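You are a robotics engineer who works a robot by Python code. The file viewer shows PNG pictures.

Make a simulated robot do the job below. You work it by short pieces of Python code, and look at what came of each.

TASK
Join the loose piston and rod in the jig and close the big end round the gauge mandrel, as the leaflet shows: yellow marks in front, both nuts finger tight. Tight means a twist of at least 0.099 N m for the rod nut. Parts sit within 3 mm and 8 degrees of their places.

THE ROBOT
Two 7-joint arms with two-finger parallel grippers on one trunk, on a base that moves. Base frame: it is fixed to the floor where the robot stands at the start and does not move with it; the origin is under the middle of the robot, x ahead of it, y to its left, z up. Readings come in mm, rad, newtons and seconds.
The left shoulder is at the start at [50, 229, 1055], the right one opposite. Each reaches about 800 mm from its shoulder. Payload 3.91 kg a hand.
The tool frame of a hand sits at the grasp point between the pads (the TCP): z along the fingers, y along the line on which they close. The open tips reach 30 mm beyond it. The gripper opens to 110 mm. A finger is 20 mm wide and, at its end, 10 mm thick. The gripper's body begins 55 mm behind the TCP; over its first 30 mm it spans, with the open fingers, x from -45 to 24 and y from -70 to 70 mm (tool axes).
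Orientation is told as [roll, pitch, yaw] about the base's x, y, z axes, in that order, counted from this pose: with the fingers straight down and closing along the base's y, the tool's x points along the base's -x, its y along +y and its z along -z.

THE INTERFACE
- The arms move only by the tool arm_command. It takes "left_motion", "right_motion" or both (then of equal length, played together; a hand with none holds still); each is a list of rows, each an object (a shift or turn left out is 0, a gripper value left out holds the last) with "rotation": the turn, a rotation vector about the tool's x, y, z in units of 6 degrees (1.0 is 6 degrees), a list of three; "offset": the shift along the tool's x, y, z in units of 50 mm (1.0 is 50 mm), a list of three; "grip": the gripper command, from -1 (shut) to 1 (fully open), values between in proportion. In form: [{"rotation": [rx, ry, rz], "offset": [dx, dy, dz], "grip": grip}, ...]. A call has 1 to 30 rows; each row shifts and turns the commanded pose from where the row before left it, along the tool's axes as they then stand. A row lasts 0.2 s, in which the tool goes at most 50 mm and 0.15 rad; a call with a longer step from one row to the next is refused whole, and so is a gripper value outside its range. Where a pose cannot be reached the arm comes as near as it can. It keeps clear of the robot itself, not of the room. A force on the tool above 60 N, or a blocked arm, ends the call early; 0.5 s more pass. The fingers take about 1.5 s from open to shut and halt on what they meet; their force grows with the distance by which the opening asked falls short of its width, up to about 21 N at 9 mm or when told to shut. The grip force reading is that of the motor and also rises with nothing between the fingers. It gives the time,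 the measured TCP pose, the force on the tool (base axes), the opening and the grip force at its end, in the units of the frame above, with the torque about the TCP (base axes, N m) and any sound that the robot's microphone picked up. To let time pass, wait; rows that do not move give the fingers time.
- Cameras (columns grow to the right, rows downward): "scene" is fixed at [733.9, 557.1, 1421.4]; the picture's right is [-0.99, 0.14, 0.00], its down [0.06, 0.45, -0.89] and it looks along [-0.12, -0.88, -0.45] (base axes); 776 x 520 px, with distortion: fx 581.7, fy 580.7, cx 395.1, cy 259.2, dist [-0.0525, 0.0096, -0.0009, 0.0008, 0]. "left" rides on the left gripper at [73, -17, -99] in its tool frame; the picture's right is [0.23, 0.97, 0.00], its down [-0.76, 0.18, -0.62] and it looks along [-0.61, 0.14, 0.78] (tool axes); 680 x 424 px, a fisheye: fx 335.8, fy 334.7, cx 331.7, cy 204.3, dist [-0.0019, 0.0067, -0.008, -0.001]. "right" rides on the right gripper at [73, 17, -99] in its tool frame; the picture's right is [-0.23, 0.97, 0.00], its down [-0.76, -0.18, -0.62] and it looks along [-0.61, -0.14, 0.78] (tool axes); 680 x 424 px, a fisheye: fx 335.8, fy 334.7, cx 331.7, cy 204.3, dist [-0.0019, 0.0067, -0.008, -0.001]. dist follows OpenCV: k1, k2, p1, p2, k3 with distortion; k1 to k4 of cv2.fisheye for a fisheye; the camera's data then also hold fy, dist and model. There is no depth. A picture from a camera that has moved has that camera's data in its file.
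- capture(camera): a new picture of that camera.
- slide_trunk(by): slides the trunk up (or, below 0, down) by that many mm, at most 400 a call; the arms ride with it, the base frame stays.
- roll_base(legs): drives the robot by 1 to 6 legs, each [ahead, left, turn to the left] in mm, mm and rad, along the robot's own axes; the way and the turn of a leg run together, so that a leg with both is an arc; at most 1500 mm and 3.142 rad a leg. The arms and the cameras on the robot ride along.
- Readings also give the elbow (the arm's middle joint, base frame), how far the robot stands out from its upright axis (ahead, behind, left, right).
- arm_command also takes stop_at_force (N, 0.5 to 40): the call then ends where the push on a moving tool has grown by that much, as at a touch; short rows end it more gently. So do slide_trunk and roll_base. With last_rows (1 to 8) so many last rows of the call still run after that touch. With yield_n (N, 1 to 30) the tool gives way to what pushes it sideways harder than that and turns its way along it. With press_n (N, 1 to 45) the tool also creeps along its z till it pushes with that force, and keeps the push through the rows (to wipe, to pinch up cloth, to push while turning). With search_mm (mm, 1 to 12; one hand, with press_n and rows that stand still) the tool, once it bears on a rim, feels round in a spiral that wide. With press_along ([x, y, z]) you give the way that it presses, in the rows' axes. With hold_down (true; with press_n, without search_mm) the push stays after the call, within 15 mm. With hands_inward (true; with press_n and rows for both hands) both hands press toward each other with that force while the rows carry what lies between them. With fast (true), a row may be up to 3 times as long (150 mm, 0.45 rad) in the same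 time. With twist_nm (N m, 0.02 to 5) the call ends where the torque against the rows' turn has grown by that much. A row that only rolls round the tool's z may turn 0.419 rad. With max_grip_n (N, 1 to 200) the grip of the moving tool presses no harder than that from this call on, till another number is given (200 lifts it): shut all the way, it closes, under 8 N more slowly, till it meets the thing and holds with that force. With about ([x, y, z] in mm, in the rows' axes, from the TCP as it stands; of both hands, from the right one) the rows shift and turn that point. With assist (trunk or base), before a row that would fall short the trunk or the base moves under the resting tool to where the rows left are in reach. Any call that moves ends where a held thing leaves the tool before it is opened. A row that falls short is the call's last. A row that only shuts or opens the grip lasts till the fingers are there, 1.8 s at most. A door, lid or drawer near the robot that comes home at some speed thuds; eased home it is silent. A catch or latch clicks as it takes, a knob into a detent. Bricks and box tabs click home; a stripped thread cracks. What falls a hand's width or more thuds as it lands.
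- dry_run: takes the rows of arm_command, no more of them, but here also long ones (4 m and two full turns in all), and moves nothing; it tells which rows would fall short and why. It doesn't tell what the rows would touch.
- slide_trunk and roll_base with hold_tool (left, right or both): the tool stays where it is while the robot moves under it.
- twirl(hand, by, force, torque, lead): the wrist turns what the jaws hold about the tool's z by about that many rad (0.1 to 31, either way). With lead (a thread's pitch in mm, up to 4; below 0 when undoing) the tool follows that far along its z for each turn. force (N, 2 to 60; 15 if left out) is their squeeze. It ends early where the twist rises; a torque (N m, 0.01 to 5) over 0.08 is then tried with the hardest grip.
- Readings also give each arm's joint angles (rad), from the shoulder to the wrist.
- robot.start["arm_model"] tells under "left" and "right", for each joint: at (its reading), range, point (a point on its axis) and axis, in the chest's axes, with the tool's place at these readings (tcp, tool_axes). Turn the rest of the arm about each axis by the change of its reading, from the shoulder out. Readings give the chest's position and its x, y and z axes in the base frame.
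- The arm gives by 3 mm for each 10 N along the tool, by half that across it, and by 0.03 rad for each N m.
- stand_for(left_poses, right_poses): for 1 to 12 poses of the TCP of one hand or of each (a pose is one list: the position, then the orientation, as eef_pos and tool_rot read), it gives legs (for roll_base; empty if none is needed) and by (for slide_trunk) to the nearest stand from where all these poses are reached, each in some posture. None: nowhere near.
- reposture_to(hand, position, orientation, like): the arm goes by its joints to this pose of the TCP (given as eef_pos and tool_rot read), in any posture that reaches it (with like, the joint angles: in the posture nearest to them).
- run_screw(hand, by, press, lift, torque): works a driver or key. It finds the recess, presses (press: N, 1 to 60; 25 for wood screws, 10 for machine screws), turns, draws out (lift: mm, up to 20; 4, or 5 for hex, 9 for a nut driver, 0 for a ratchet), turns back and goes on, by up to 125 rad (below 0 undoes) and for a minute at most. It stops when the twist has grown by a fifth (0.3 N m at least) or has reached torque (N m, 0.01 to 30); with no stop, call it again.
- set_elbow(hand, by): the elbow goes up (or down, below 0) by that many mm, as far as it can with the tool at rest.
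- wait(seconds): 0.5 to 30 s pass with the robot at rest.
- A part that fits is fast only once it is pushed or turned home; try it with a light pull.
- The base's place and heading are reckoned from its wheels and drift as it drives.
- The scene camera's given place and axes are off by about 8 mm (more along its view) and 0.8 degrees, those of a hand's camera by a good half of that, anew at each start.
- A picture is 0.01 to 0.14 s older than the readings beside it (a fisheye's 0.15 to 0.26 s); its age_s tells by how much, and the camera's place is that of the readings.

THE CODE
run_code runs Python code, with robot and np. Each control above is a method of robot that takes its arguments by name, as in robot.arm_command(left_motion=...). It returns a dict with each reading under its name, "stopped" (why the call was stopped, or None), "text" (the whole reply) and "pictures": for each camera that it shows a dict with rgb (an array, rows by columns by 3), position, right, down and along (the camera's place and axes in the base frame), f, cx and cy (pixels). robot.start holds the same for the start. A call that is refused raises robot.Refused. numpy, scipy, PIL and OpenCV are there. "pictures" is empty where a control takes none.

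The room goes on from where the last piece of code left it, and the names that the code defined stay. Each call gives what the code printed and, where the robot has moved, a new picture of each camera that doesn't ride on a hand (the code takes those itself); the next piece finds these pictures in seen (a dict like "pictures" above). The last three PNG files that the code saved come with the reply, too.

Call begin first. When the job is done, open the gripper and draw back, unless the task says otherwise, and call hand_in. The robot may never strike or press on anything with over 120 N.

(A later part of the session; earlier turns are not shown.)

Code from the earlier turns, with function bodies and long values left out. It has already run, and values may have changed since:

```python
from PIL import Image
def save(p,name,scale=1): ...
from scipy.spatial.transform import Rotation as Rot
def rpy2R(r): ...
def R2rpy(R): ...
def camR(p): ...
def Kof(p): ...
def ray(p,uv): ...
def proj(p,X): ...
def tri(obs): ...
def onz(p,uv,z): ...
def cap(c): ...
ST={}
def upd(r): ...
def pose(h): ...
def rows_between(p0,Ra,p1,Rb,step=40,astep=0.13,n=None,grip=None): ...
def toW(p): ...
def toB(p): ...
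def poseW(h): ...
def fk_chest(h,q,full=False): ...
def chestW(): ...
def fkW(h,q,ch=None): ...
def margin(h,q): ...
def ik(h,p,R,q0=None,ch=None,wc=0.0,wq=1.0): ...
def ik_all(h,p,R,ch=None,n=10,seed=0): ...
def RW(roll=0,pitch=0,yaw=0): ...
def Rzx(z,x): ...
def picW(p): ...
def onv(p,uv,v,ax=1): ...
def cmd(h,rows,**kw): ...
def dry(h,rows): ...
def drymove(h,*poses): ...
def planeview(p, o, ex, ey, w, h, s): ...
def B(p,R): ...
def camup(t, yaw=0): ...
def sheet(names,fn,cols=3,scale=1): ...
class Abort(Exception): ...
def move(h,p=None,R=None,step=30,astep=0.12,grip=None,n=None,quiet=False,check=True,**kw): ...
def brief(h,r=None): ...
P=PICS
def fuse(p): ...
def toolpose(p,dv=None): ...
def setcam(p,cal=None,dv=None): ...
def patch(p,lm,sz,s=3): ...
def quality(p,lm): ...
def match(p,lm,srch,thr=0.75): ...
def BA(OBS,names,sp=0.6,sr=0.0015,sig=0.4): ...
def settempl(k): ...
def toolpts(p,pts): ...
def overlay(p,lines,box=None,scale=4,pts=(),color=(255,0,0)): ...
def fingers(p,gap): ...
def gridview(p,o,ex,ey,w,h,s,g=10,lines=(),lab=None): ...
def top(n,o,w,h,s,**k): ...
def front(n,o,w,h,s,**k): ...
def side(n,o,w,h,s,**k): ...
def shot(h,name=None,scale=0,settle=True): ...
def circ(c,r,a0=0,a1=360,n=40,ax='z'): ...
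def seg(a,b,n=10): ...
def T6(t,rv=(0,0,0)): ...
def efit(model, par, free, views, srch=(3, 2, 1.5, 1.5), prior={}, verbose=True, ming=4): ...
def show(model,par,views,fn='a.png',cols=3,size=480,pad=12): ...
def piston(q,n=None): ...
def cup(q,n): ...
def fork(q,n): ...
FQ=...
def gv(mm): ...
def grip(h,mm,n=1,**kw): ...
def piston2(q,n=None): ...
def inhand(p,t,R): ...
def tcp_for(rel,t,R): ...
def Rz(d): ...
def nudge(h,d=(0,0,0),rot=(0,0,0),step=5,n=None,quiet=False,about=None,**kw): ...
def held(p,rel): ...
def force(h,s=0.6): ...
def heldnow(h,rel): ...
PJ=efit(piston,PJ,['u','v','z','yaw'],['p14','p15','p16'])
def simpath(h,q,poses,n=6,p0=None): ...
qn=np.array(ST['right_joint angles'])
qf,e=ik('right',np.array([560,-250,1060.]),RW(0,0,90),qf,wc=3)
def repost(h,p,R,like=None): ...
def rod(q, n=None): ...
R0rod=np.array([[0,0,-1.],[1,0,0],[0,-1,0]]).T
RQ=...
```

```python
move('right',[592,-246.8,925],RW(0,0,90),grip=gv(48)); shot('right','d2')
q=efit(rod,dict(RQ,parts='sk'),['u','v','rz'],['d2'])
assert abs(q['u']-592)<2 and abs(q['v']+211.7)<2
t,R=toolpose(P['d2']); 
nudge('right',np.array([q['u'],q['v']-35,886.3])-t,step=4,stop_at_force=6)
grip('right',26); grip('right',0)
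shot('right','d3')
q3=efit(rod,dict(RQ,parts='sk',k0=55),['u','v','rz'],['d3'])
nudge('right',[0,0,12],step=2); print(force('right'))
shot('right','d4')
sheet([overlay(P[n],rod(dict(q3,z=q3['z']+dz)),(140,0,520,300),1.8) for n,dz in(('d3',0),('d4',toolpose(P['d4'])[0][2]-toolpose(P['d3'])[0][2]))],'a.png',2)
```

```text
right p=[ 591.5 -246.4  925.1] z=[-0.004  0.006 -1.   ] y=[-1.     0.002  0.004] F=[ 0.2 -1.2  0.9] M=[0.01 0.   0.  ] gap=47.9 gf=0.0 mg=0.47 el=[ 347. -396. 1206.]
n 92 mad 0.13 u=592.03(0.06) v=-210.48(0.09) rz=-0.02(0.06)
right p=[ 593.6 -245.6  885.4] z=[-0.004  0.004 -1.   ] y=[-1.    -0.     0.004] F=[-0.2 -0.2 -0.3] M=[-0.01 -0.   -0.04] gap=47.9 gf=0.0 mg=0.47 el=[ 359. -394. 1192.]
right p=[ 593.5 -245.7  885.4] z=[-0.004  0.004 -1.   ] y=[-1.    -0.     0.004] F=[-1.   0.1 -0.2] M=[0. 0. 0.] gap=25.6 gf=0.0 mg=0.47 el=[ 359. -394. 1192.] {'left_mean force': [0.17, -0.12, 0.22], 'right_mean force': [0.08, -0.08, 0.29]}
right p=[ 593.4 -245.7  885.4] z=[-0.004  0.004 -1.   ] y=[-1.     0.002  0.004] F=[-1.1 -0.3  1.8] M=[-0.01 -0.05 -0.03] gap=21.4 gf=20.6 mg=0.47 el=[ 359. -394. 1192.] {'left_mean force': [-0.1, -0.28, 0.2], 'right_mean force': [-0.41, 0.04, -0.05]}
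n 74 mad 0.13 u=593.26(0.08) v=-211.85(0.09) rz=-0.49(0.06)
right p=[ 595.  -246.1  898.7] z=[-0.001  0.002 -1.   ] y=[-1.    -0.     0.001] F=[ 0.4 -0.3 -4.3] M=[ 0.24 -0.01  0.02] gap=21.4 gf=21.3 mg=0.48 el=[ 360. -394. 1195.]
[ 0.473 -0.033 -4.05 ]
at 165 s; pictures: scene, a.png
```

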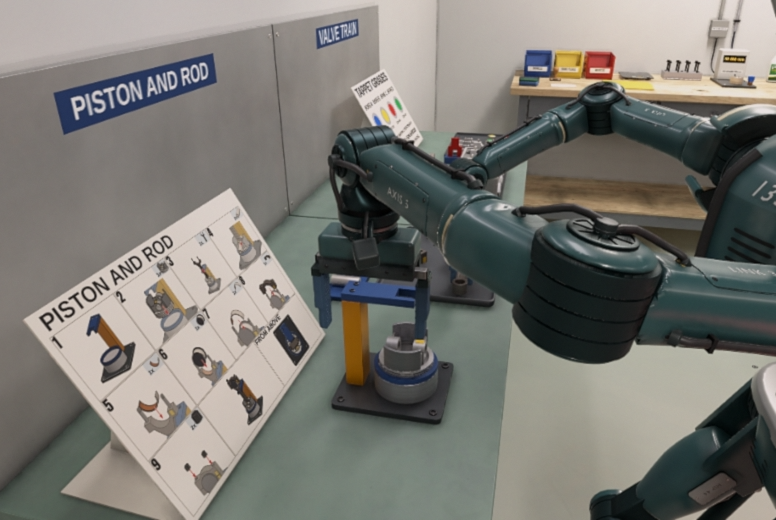

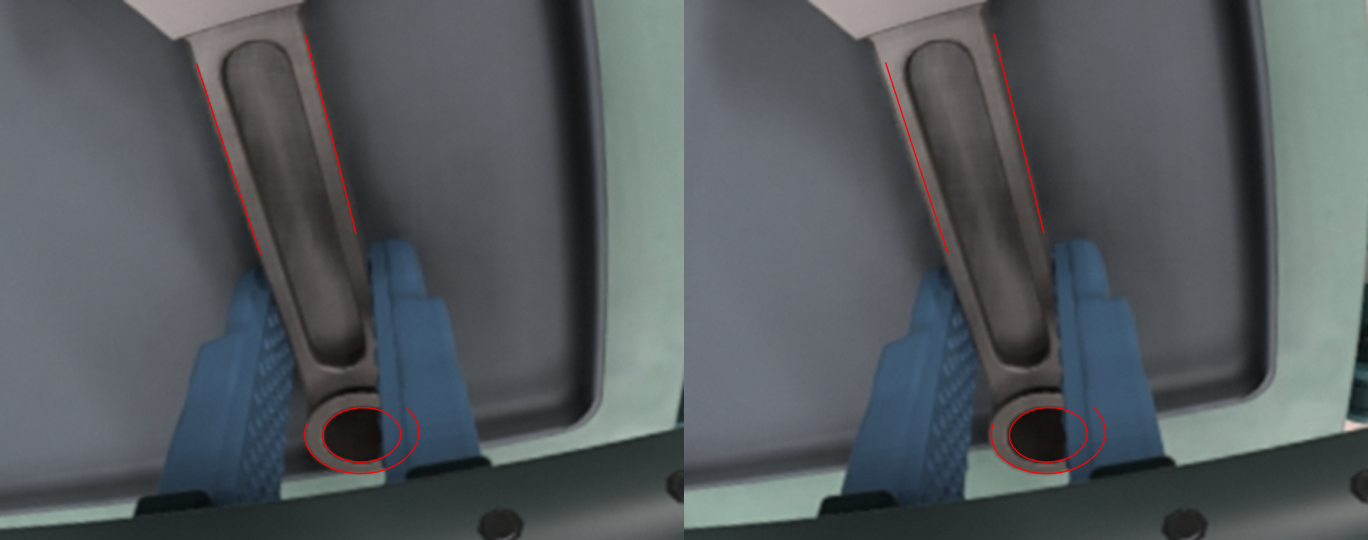

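```python
def rodR(q): return Rot.from_rotvec(np.radians([q.get('rx',0),q.get('ry',0),q.get('rz',0)])).as_matrix()@q['R0']
relR=inhand(P['d3'],[q3['u'],q3['v'],q3['z']],rodR(q3)); print(relR)
drymove('right',([592,-246,980],RW(0,0,90)),([590,-90,1010],camup(0)),([560,0,1000],camup(0)),([560,84,997],camup(0)),([616,84,992],camup(0)),([616,84,959],camup(0)))
move('right',[592,-246,980],RW(0,0,90),step=12)
move('right',[590,-90,1010],camup(0),astep=0.08)
shot('right','d5')
t,R=held(P['d5'],relR); qq=dict(q3,R0=R,u=t[0],v=t[1],z=t[2],rx=0,ry=0,rz=0)
Image.fromarray(overlay(P['d5'],rod(qq),(140,0,520,300),2.5)).save('a.png')
```

```text
(array([-34.545,  -0.06 ,  21.14 ]), array([[ 0.004,  0.006,  1.   ],
       [-0.004, -1.   ,  0.006],
       [ 1.   , -0.004, -0.004]]))
every row is in reach
right p=[ 591.6 -246.4  979.3] z=[-0.001  0.002 -1.   ] y=[-1.    -0.     0.001] F=[ 1.  -0.1 -4.6] M=[0.24 0.04 0.02] gap=21.4 gf=21.3 mg=0.54 el=[ 343. -403. 1225.]
right p=[ 590.2  -89.2 1009.4] z=[ 1.    -0.004  0.004] y=[-0.004 -1.     0.004] F=[ 0.2  0.4 -4.1] M=[0.   0.14 0.  ] gap=21.4 gf=20.8 mg=0.27 el=[ 392. -359. 1143.]
at 173 s; pictures: scene, a.png
```

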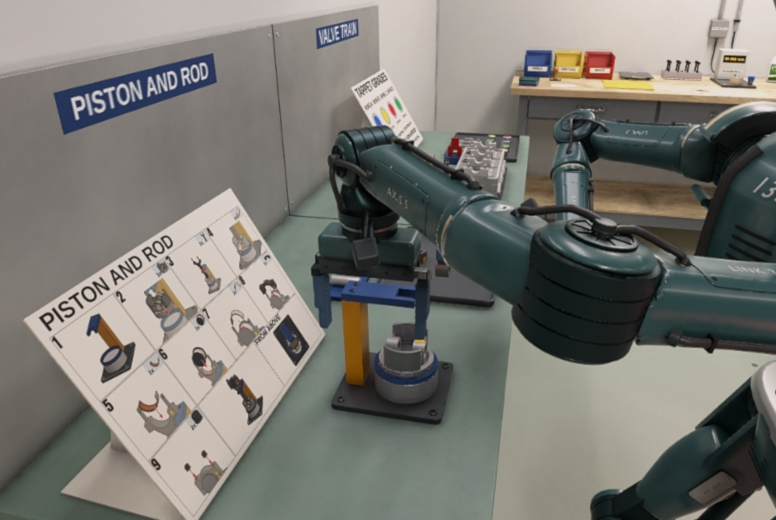

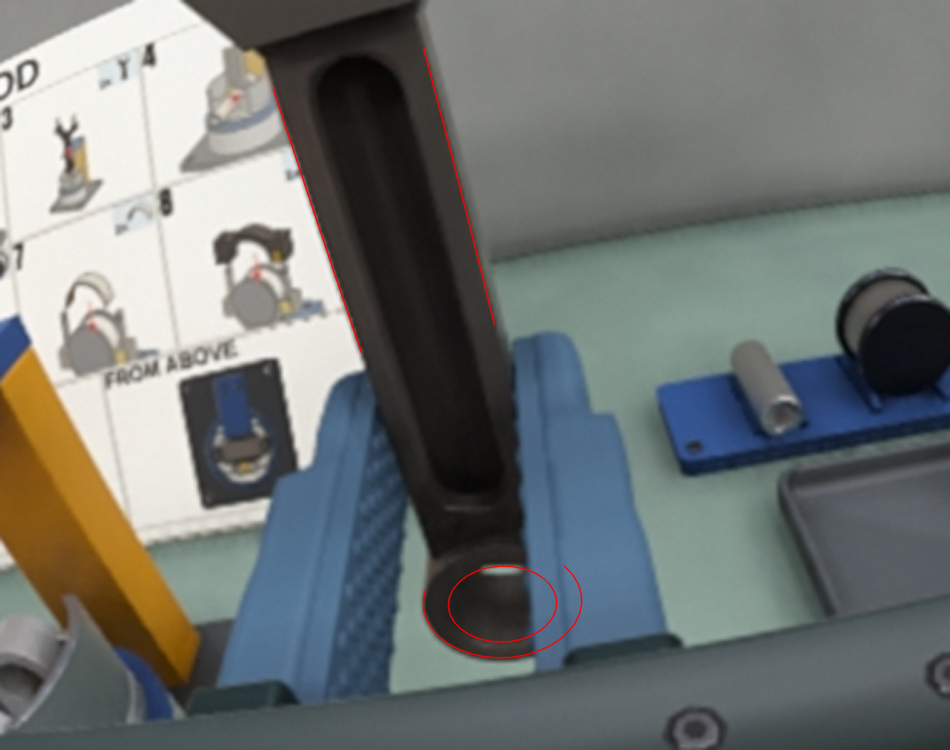

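```python
I3=np.eye(3)
move('right',*tcp_for(relR,[580,0,965],I3))
move('right',*tcp_for(relR,[580,83.4,959],I3),step=20)
shot('right','d6'); 
move('left',[650,215,1040],RW(-12,0,0)@np.diag([1,1,1.]) if False else Rot.from_euler('x',np.radians(-14)).as_matrix()@RW(0,0,-90))
shot('left','o2')
def rodq(p,rel,**k):
    t,R=held(p,rel); return dict(RQ,R0=R,u=t[0],v=t[1],z=t[2],rx=0,ry=0,rz=0,**k)
qq=rodq(P['d6'],relR); print(qq['u'],qq['v'],qq['z'])
sheet([overlay(P[n],rod(qq)+fork(FQ,n)+piston(PJ,n),(100,0,580,300),2.5) for n in('d6','o2')],'a.png',1)
```

```text
right p=[ 558.4   -0.1 1000.5] z=[ 1.    -0.001 -0.004] y=[-0.001 -1.     0.003] F=[ 0.7  0.1 -5.1] M=[0.01 0.12 0.01] gap=21.4 gf=21.1 mg=0.14 el=[ 439. -273. 1108.]
right p=[560.   83.9 992.8] z=[ 1.    -0.002 -0.005] y=[-0.002 -1.     0.013] F=[-0.6  1.2 -5.4] M=[-0.01  0.12  0.02] gap=21.4 gf=21.1 mg=0.09 el=[ 453. -189. 1085.]
left p=[ 649.9  214.1 1038.2] z=[ 0.005 -0.245 -0.969] y=[1.    0.    0.005] F=[-0.   0.3 -0.2] M=[ 0.03  0.01 -0.01] gap=109.4 gf=0.1 mg=0.54 el=[ 424.  456. 1197.]
580.7562201934189 83.26551624085914 958.2278874440868
at 178 s; pictures: scene, a.png
```

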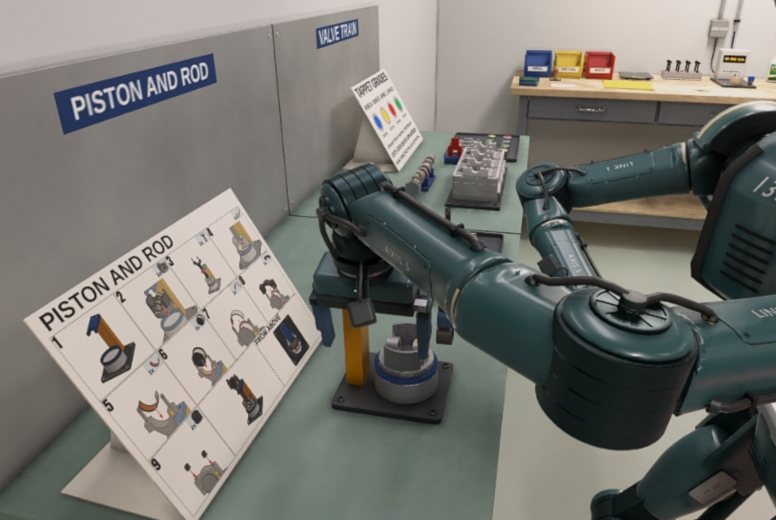

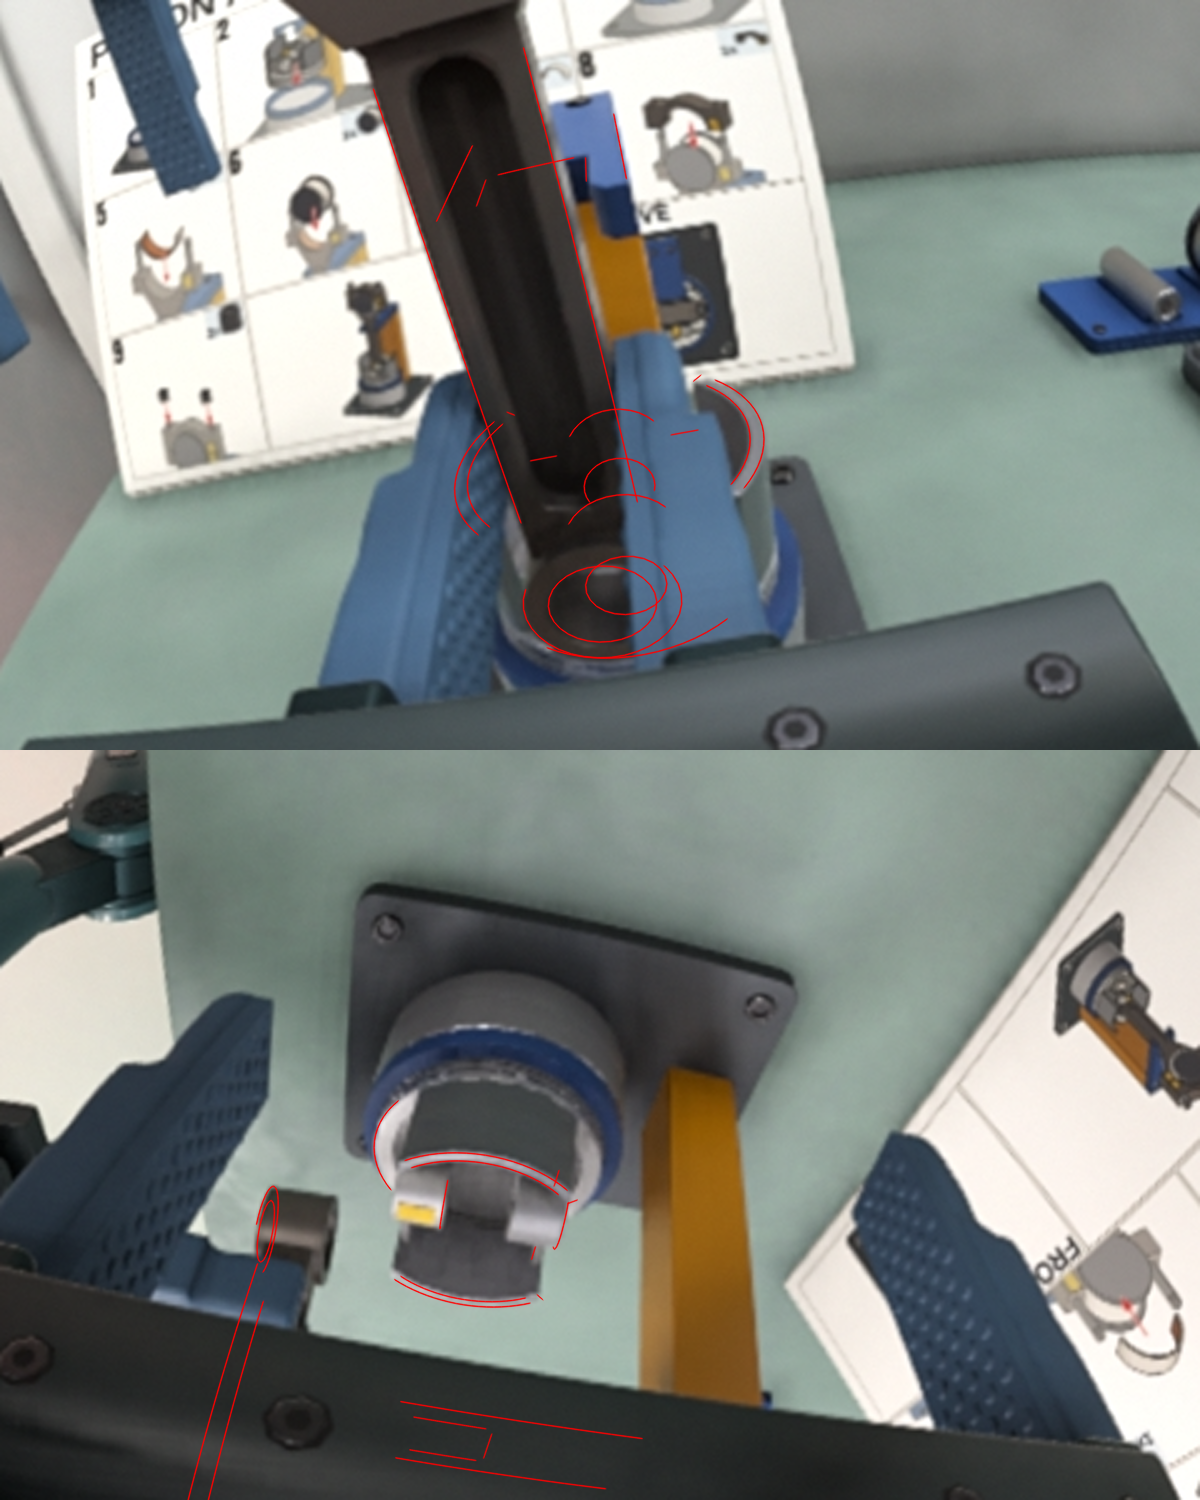

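```python
def rv(R): return np.degrees(Rot.from_matrix(R).as_rotvec())
t,R=held(P['d6'],relR); print(t,rv(R))
nudge('right',np.array([605,83.5,959])-t,rot=-rv(R),about=t,step=5,stop_at_force=5)
shot('right','d7'); t,R=held(P['d7'],relR); print(t,rv(R))
def forkR(q,n):
    T=T6([q['u'],q['v'],q['z']],[0,0,q['yaw']]); return [T(seg([-26,-q['W'],0],[40,-q['W'],0],16)),T(seg([-28,-q['W'],-1],[-28,-q['W'],-9],6))]
r=nudge('right',np.array([637.5,83.6,959])-t,rot=-rv(R),about=t,step=2,stop_at_force=4)
shot('right','d8'); shot('left','o3'); t,R=held(P['d8'],relR); print(t,rv(R),force('right'))
qq=rodq(P['d8'],relR)
sheet([overlay(P['d8'],rod(qq)+fork(FQ,'d8')+piston(PJ,'d8'),(200,0,500,300),2.5),overlay(P['o3'],[],(230,120,355,245),6)],'a.png',2)
```

```text
[580.756  83.266 958.228] [-0.245  0.065  0.157]
right p=[583.8  84.2 994.6] z=[ 1.    -0.011 -0.003] y=[-0.011 -1.     0.002] F=[ 1.   0.5 -4.8] M=[-0.02  0.14 -0.02] gap=21.4 gf=21.1 mg=0.16 el=[ 452. -195. 1088.]
[604.644  82.618 959.422] [ 0.254 -0.079 -0.343]
right p=[611.5  83.5 992.4] z=[ 1.    -0.003 -0.005] y=[-0.003 -1.     0.01 ] F=[ 1.7 -2.5 -4.8] M=[ 0.06  0.14 -0.04] gap=21.4 gf=20.8 mg=0.26 el=[ 455. -196. 1093.] STOPPED: stopped in row 17 (right hand): the force on the tool changed by as much as was asked; the commanded pose now lies on the row's line, as far along as the tool got {'stopped in row 17 (right hand)': "the force on the tool changed by as much as was asked; the commanded pose now lies on the row's line, as far along as the tool got"}
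[632.449  83.536 958.371] [-0.049  0.011 -0.055] [ 0.992 -2.597 -4.47 ]
at 185 s; pictures: scene, a.png
```

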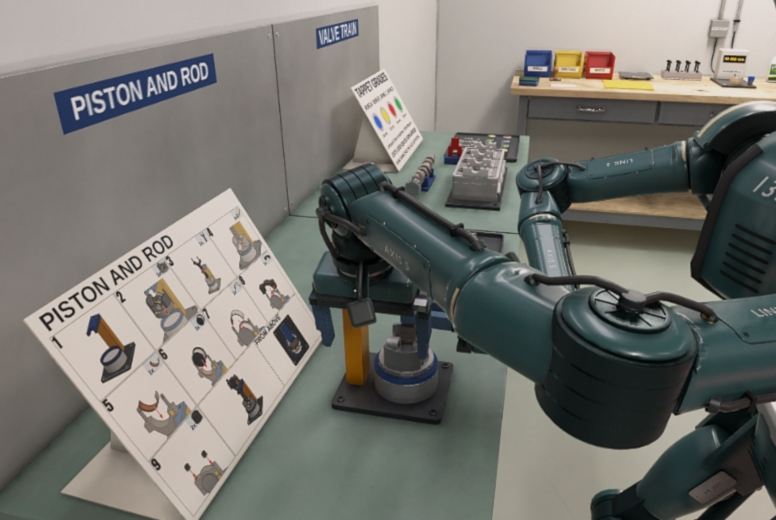

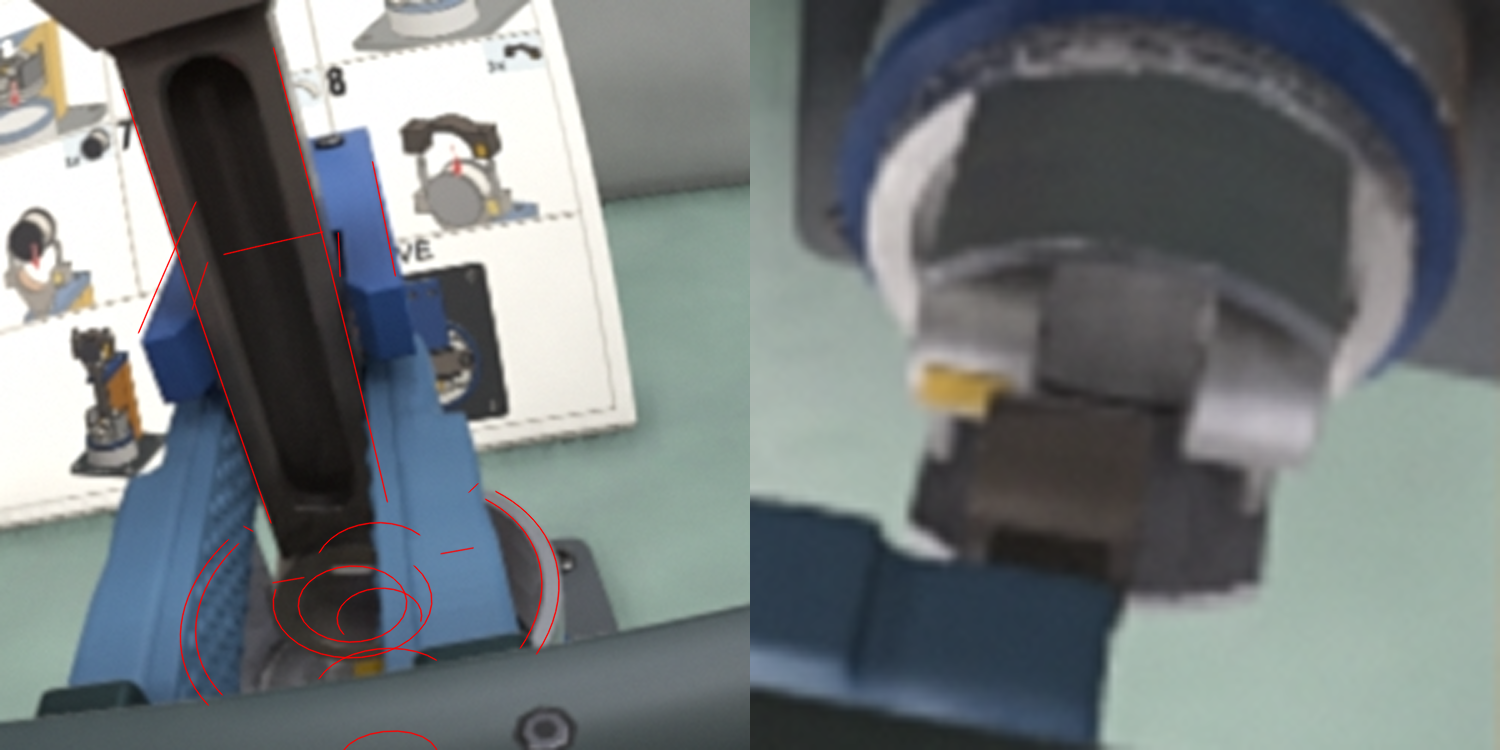

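```python
nudge('right',[0,-1.1,0]); print(force('right'))
r=nudge('right',[4.8,0,0],step=1,stop_at_force=4); print(force('right'))
shot('right','d9'); shot('left','o4'); t,R=held(P['d9'],relR); print(t,rv(R))
def forkV(q,n):
    T=T6([q['u'],q['v'],q['z']],[0,0,q['yaw']]); return [T(seg([-26,-q['W'],0],[50,-q['W'],0],16)),T(seg([-27,q['W'],0],[-12,q['W'],0],8))]
efit(forkV,FQ,['v'],['d9'])
def skirtR(q,n):
    T=T6([q['u'],q['v'],q['z']],[0,0,q['yaw']]); return [T(circ([0,0,q['Hs']],r,180+52,180+128,20)) for r in(q['Ro'],q['Ri'])]
efit(skirtR,PJ,['u','v'],['d9'])
sheet([side(n,[637,83.3,945],70,60,10,g=5) for n in['o4']]+[overlay(P['o4'],[],(230,120,355,220),6)],'a.png',2)
```

```text
right p=[611.5  83.7 995.4] z=[ 1.    -0.002 -0.004] y=[-0.002 -1.     0.009] F=[ 0.6 -1.8 -4.9] M=[-0.01  0.14 -0.02] gap=21.4 gf=20.3 mg=0.26 el=[ 454. -197. 1094.]
[-0.051 -0.566 -4.83 ]
right p=[616.   84.3 994.2] z=[ 1.    -0.004 -0.003] y=[-0.004 -1.     0.009] F=[-0.2  0.2 -3.2] M=[0.01 0.11 0.  ] gap=21.4 gf=21.1 mg=0.28 el=[ 452. -197. 1095.]
[-0.378 -0.776 -4.46 ]
[637.038  83.966 959.156] [-0.156 -0.03   0.076]
n 24 mad 0.37 v=83.72(0.07)
n 31 mad 0.14 u=636.22(0.24) v=83.49(0.08)
at 189 s; pictures: scene, a.png
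```

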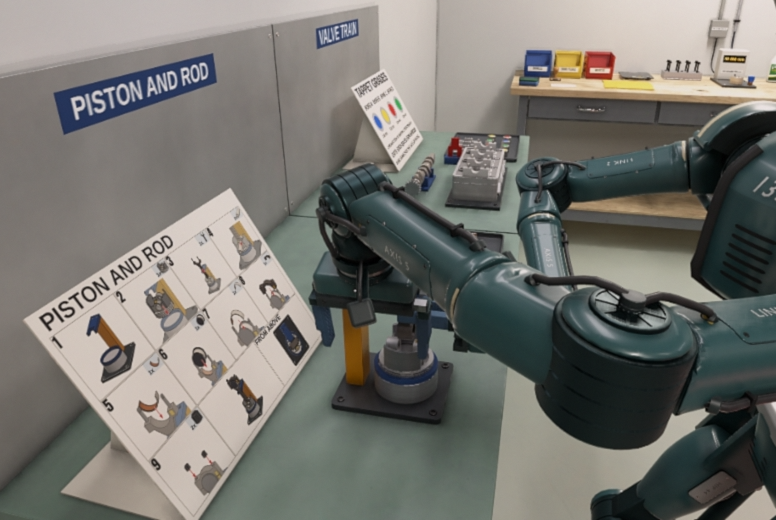

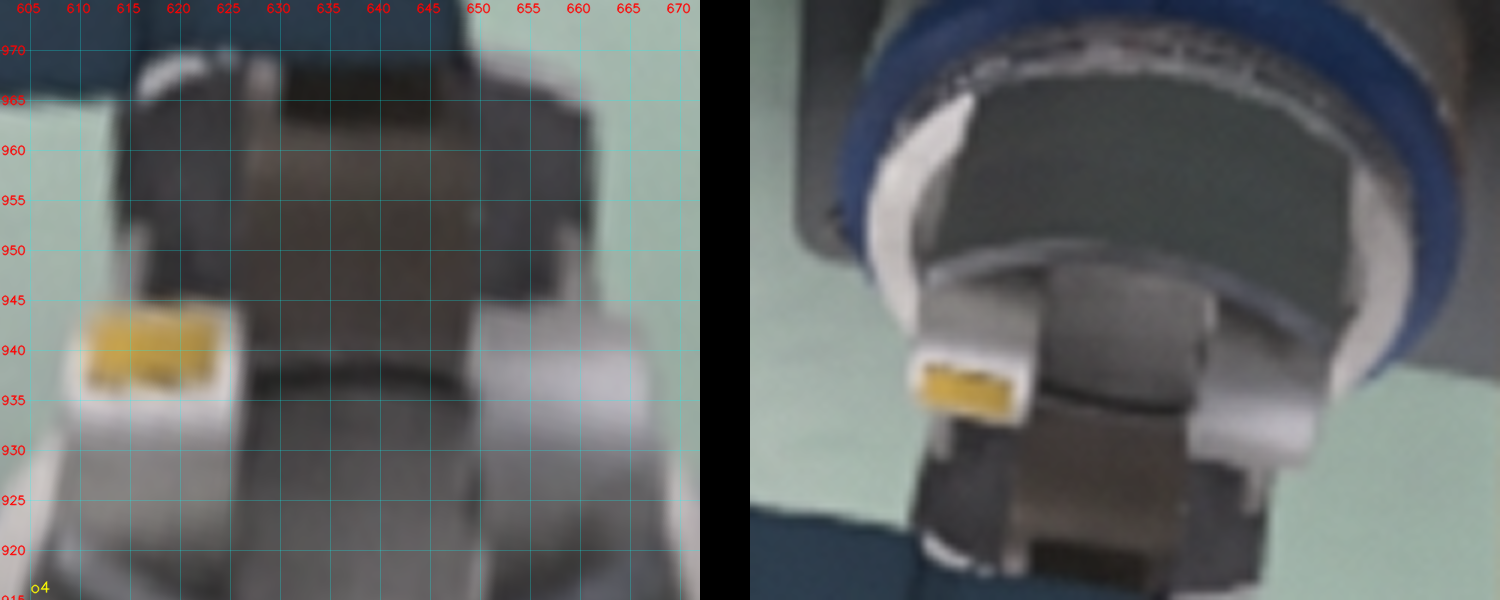

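```python
nudge('right',[-0.5,-0.5,0]); print(force('right'))
r=nudge('right',[0,0,-37],step=1.5,stop_at_force=4); print(force('right'))
shot('right','d10'); shot('left','o5'); t,R=held(P['d10'],relR); print(t,rv(R))
qq=rodq(P['d10'],relR)
sheet([overlay(P['d10'],rod(qq)+fork(FQ,'d10')+piston(PJ,'d10'),(200,0,500,300),2.5),overlay(P['o5'],[],(230,120,355,245),6)],'a.png',2)
```

```text
right p=[616.7  84.8 993.6] z=[ 1.    -0.001 -0.003] y=[-0.001 -1.     0.009] F=[ 0.5  0.5 -4.1] M=[-0.02  0.11  0.01] gap=21.4 gf=20.9 mg=0.28 el=[ 452. -197. 1095.]
[-0.15  -0.111 -4.57 ]
right p=[617.2  83.3 990.3] z=[ 1.    -0.    -0.003] y=[-0.    -1.     0.011] F=[ 0.5 -0.  -2.3] M=[ 0.02  0.09 -0.02] gap=21.4 gf=21.4 mg=0.28 el=[ 455. -197. 1091.] STOPPED: stopped in row 6 (right hand): the force on the tool changed by as much as was asked; the commanded pose now lies on the row's line, as far along as the tool got {'stopped in row 6 (right hand)': "the force on the tool changed by as much as was asked; the commanded pose now lies on the row's line, as far along as the tool got"}
[ 0.042  0.198 -3.65 ]
[637.015  83.349 955.246] [-0.165  0.018  0.135]
at 194 s; pictures: scene, a.png
```

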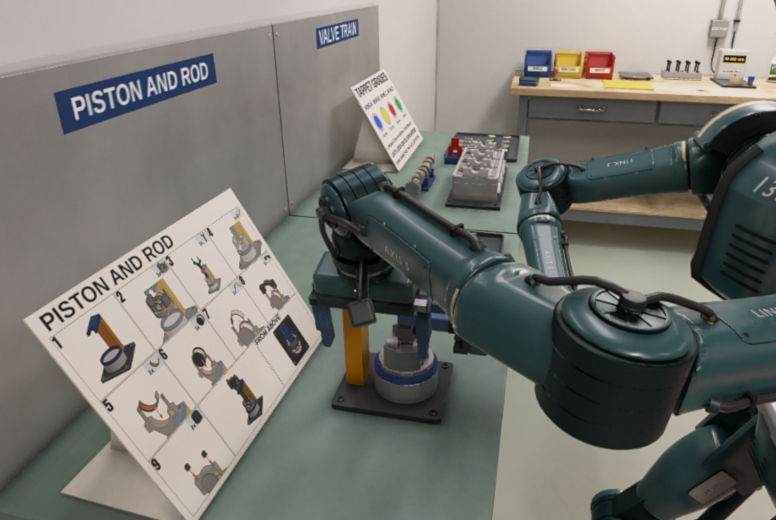

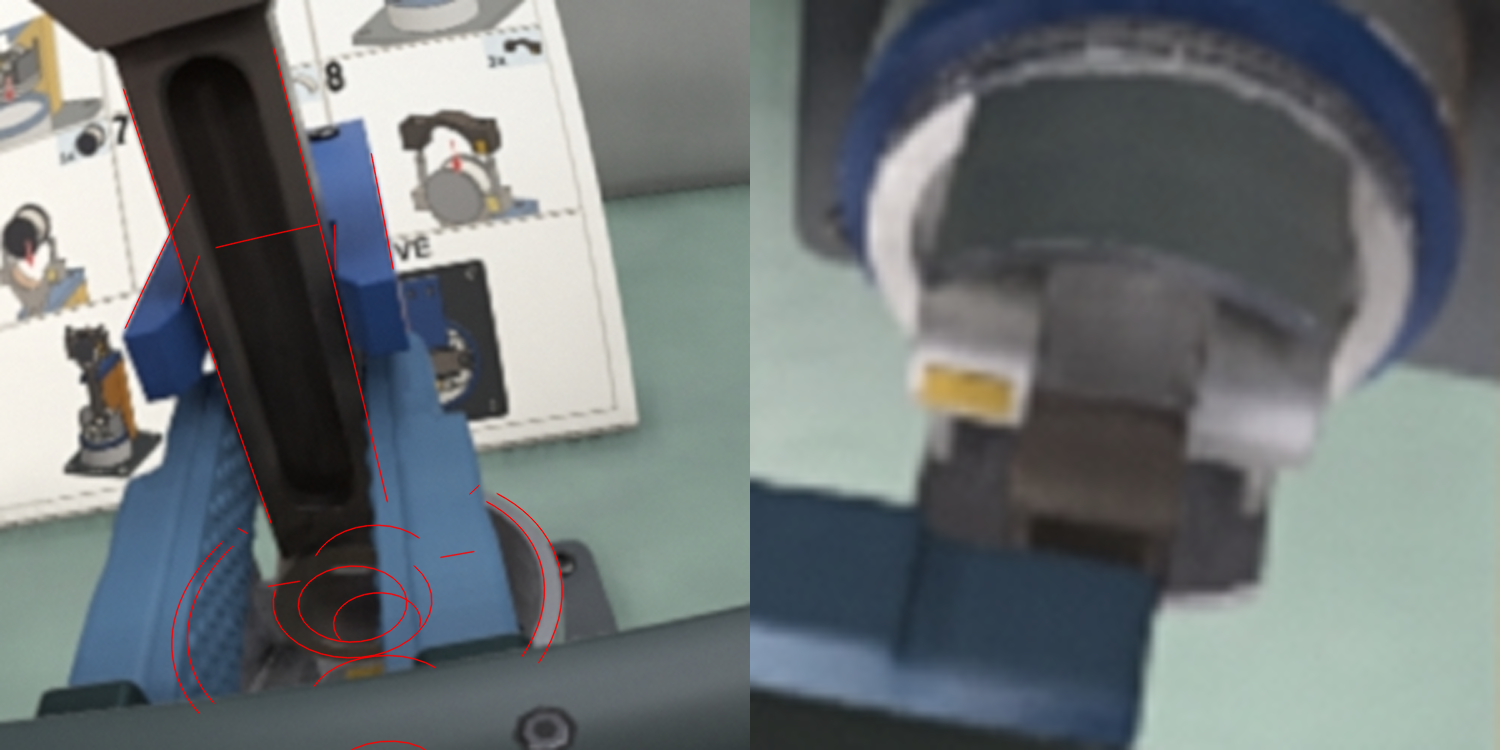

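```python
def wrench(h,n=8):
    F=[];M=[]
    for i in range(n):
        r=upd(robot.wait(seconds=0.5)); F.append(toW(r[h+'_mean force'])); M.append(toW(r[h+'_moment']))
    return np.mean(F,0),np.mean(M,0)
def shotavg(h,name,n=4):
    p=shot(h,name); a=p['rgb'].astype(np.float32)
    for i in range(n-1): a+=robot.capture(camera=h)['pictures'][h]['rgb']
    p['rgb']=(a/n).round().astype(np.uint8); return p
nudge('right',[0,0,-1.2]); F1,M1=wrench('right'); shotavg('left','o6')
nudge('right',[0,0,3]); F0,M0=wrench('right')
print(F1,M1,F0,M0,'lever',-(M1[1]-M0[1])/(F1[2]-F0[2])*1000)
def gam(im,g=0.6): return (255*(im/255.)**g).astype(np.uint8)
sheet([gam(side('o6',[637,83.3,945],50,40,16,g=5))],'a.png',1)
```

```text
right p=[616.9  83.1 990.3] z=[ 1.    -0.003 -0.001] y=[-0.003 -1.     0.012] F=[ 0.3  0.  -3.1] M=[0.   0.04 0.03] gap=21.4 gf=21.0 mg=0.28 el=[ 455. -197. 1091.]
right p=[614.2  84.4 992. ] z=[ 1.    -0.006 -0.005] y=[-0.006 -1.     0.012] F=[-0.2 -0.2 -4.5] M=[ 0.01  0.1  -0.01] gap=21.4 gf=20.6 mg=0.28 el=[ 454. -198. 1093.]
[0.763 0.245 0.195] [-0.006  0.001  0.001] [-0.029 -0.014 -4.438] [-0.006  0.111  0.013] lever 23.90655701712145
at 204 s; pictures: scene, a.png
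```

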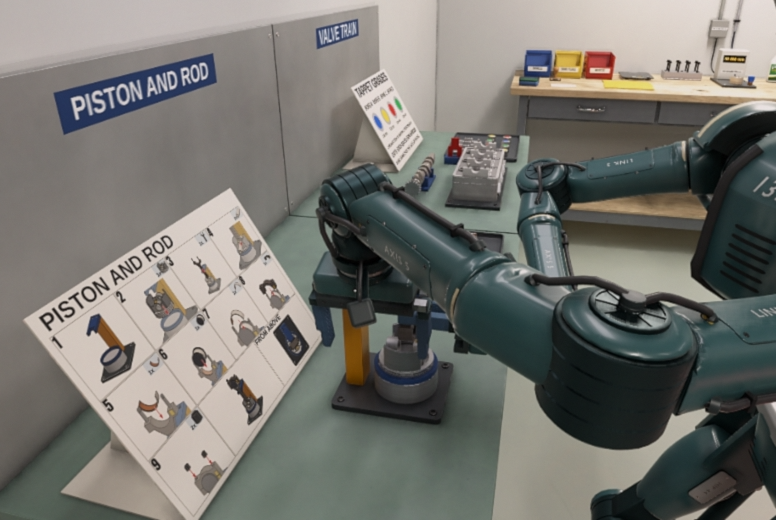

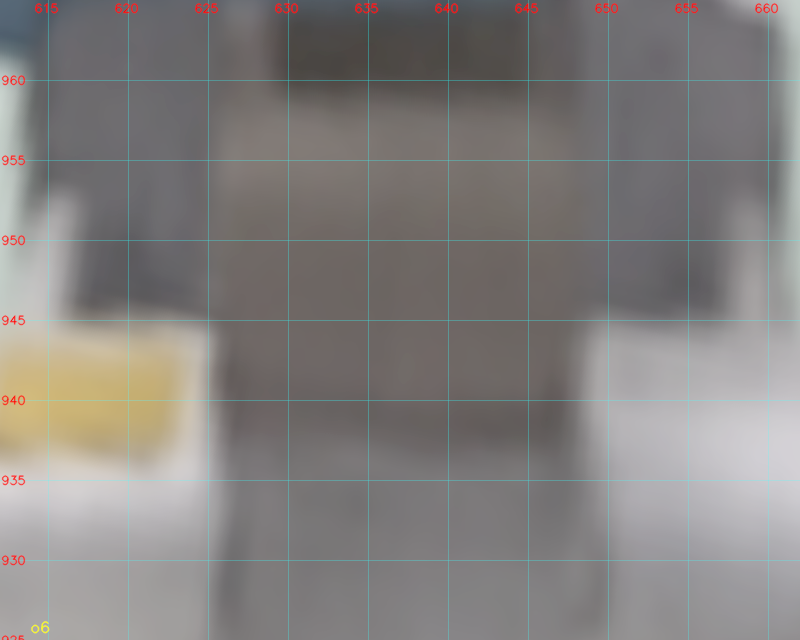

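```python
_brief=brief
def brief(h,r=None):
    if r is not None:
        r={k:v for k,v in r.items() if not k.startswith('stopped in') and 'mean force' not in k}
        if r.get('stopped'): r['stopped']=r['stopped'][:75]
    _brief(h,r)
nudge('right',[0.6,0,0])
r=nudge('right',[0,0,-12],step=1,stop_at_force=5); F,M=wrench('right',3); print(F,M)
shot('right','d10'); t,R=held(P['d10'],relR); print(t,rv(R))
```

```text
right p=[614.7  84.4 992. ] z=[ 1.    -0.002 -0.004] y=[-0.002 -1.     0.011] F=[ 0.2  0.9 -4.4] M=[-0.    0.09  0.  ] gap=21.4 gf=21.1 mg=0.28 el=[ 454. -198. 1093.]
right p=[615.1  83.2 990.6] z=[ 1.    -0.    -0.004] y=[-0.    -1.     0.012] F=[ 0.8 -0.3 -2.2] M=[-0.02  0.08  0.04] gap=21.4 gf=20.8 mg=0.28 el=[ 453. -197. 1094.] STOPPED: stopped in row 5 (right hand): the force on the tool changed by as much as 
[ 0.086  0.101 -3.387] [-0.006  0.08   0.023]
[636.24   83.483 955.795] [-0.232  0.012  0.12 ]
at 208 s; pictures: scene
```

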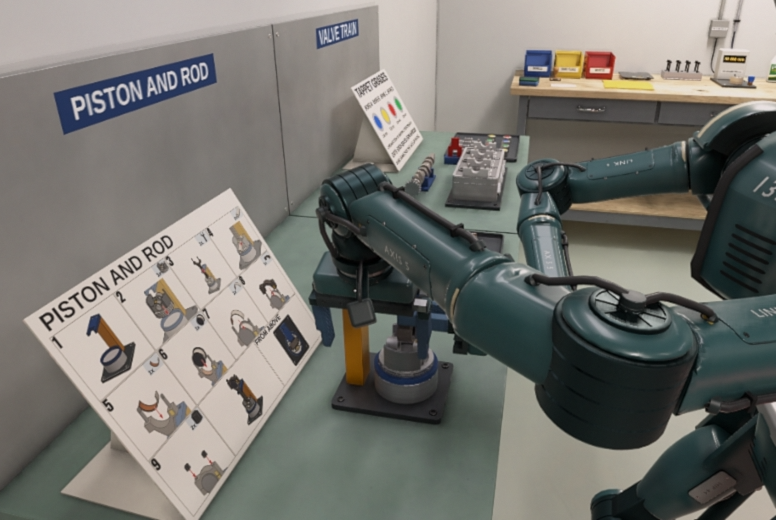

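```python
shotavg('left','o7',2)
nudge('right',[0,0,-0.8],quiet=True); print(force('right'))
for i in range(6):
    nudge('right',[0.5,0,0],quiet=True); F=force('right'); print(heldnow('right',relR)[0].round(1),F.round(1))
    if F[2]<-3.8 or F[0]<-3.5: break
shotavg('left','o8',2)
sheet([gam(side(n,[637,83.3,945],50,40,14,g=5)) for n in('o7','o8')],'a.png',2)
```

```text
[ 1.033  0.716 -1.18 ]
[635.9  82.6 956. ] [ 0.2 -0.3 -0. ]
[636.3  82.9 955.9] [-1.1 -0.8  0.7]
[636.3  82.8 955.9] [-1.5 -0.6  0.1]
[639.5  83.4 954.1] [-0.3  0.2 -4.6]
at 214 s; pictures: scene, a.png
```

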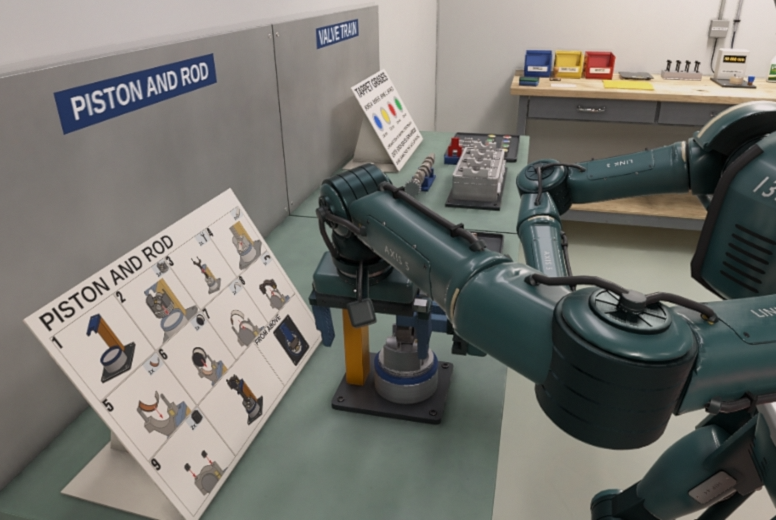

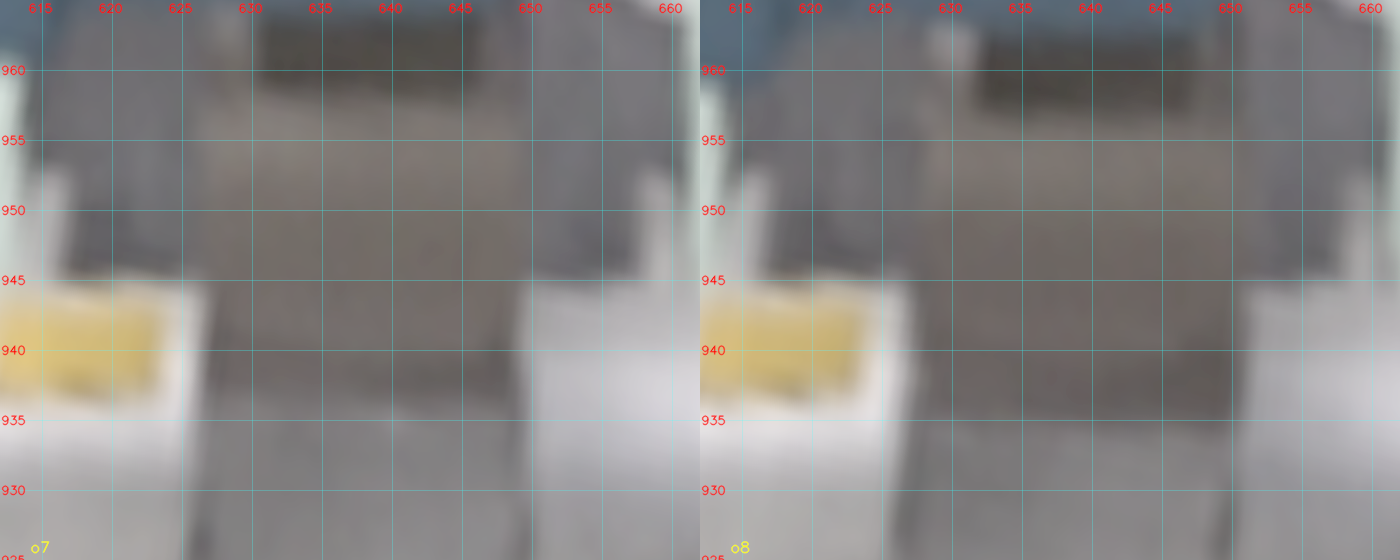

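```python
nudge('right',[-0.6,0,0],quiet=True)
r=nudge('right',[0,0,-33],step=1.5,stop_at_force=5); F,M=wrench('right',2); print(F,M)
shot('right','d11'); shot('left','o9'); t,R=held(P['d11'],relR); print(t,rv(R))
qq=rodq(P['d11'],relR)
sheet([overlay(P['d11'],rod(qq)+fork(FQ,'d11')+piston(PJ,'d11'),(200,0,500,300),2.5),overlay(P['o9'],[],(230,120,355,245),6)],'a.png',2)
```

```text
right p=[616.9  83.3 959.2] z=[ 1.    -0.001 -0.002] y=[-0.001 -1.     0.012] F=[-0.1 -0.4 -2. ] M=[-0.01 -0.    0.  ] gap=21.4 gf=20.8 mg=0.30 el=[ 452. -194. 1075.] STOPPED: stopped in row 22 (right hand): the force on the tool changed by as much as
[ 0.343  0.265 -3.145] [ 0.008  0.062 -0.005]
[638.081  82.654 924.646] [-0.192 -0.066  0.168]
at 221 s; pictures: scene, a.png
```

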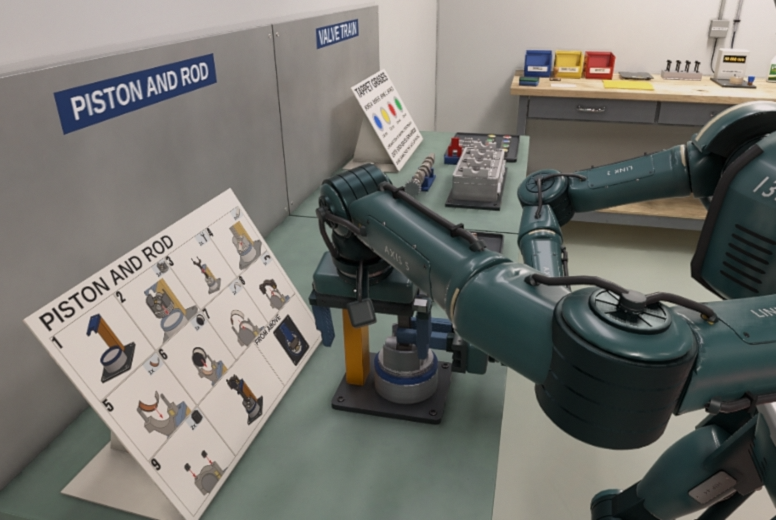

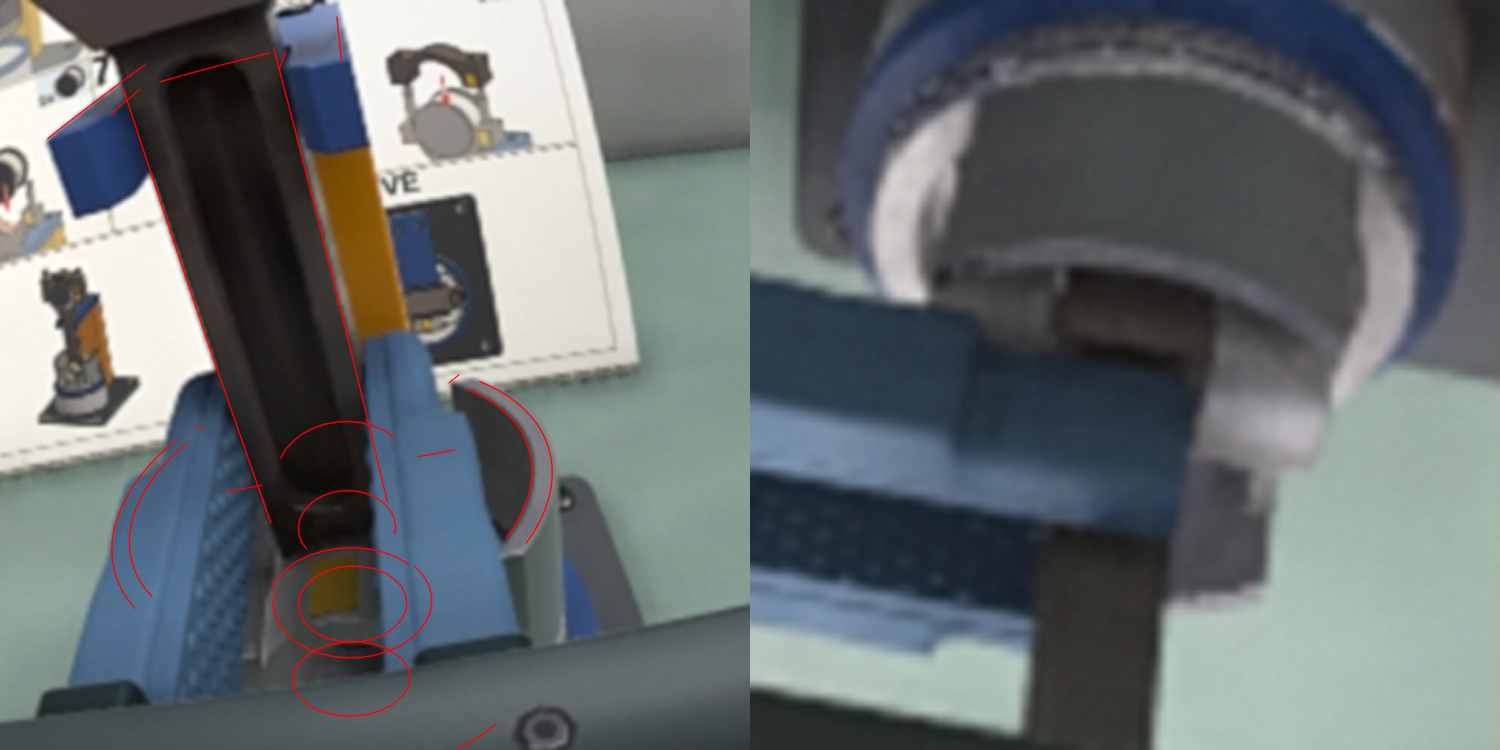

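```python
shotavg('right','d11',3); t,R=held(P['d11'],relR)
a=efit(skirtR,PJ,['u','v'],['d11'])
b=efit(skirtR,PJ,['v'],['d11'])
c=efit(lambda q,n:rod(dict(q,parts='k',k0=40,k1=80)),rodq(P['d11'],relR),['v'],['d11'])
print(t)
sheet([gam(top('d11',[620,83.3,940.6],50,50,14,g=5)),gam(front('d11',[608.6,83.3,930],50,50,14,g=5))],'a.png',2)
```

```text
n 37 mad 0.13 u=637.57(0.16) v=82.60(0.06)
n 37 mad 0.13 v=82.60(0.06)
n 33 mad 0.51 v=82.47(0.08)
[638.126  82.575 924.683]
at 221 s; pictures: scene, a.png
```

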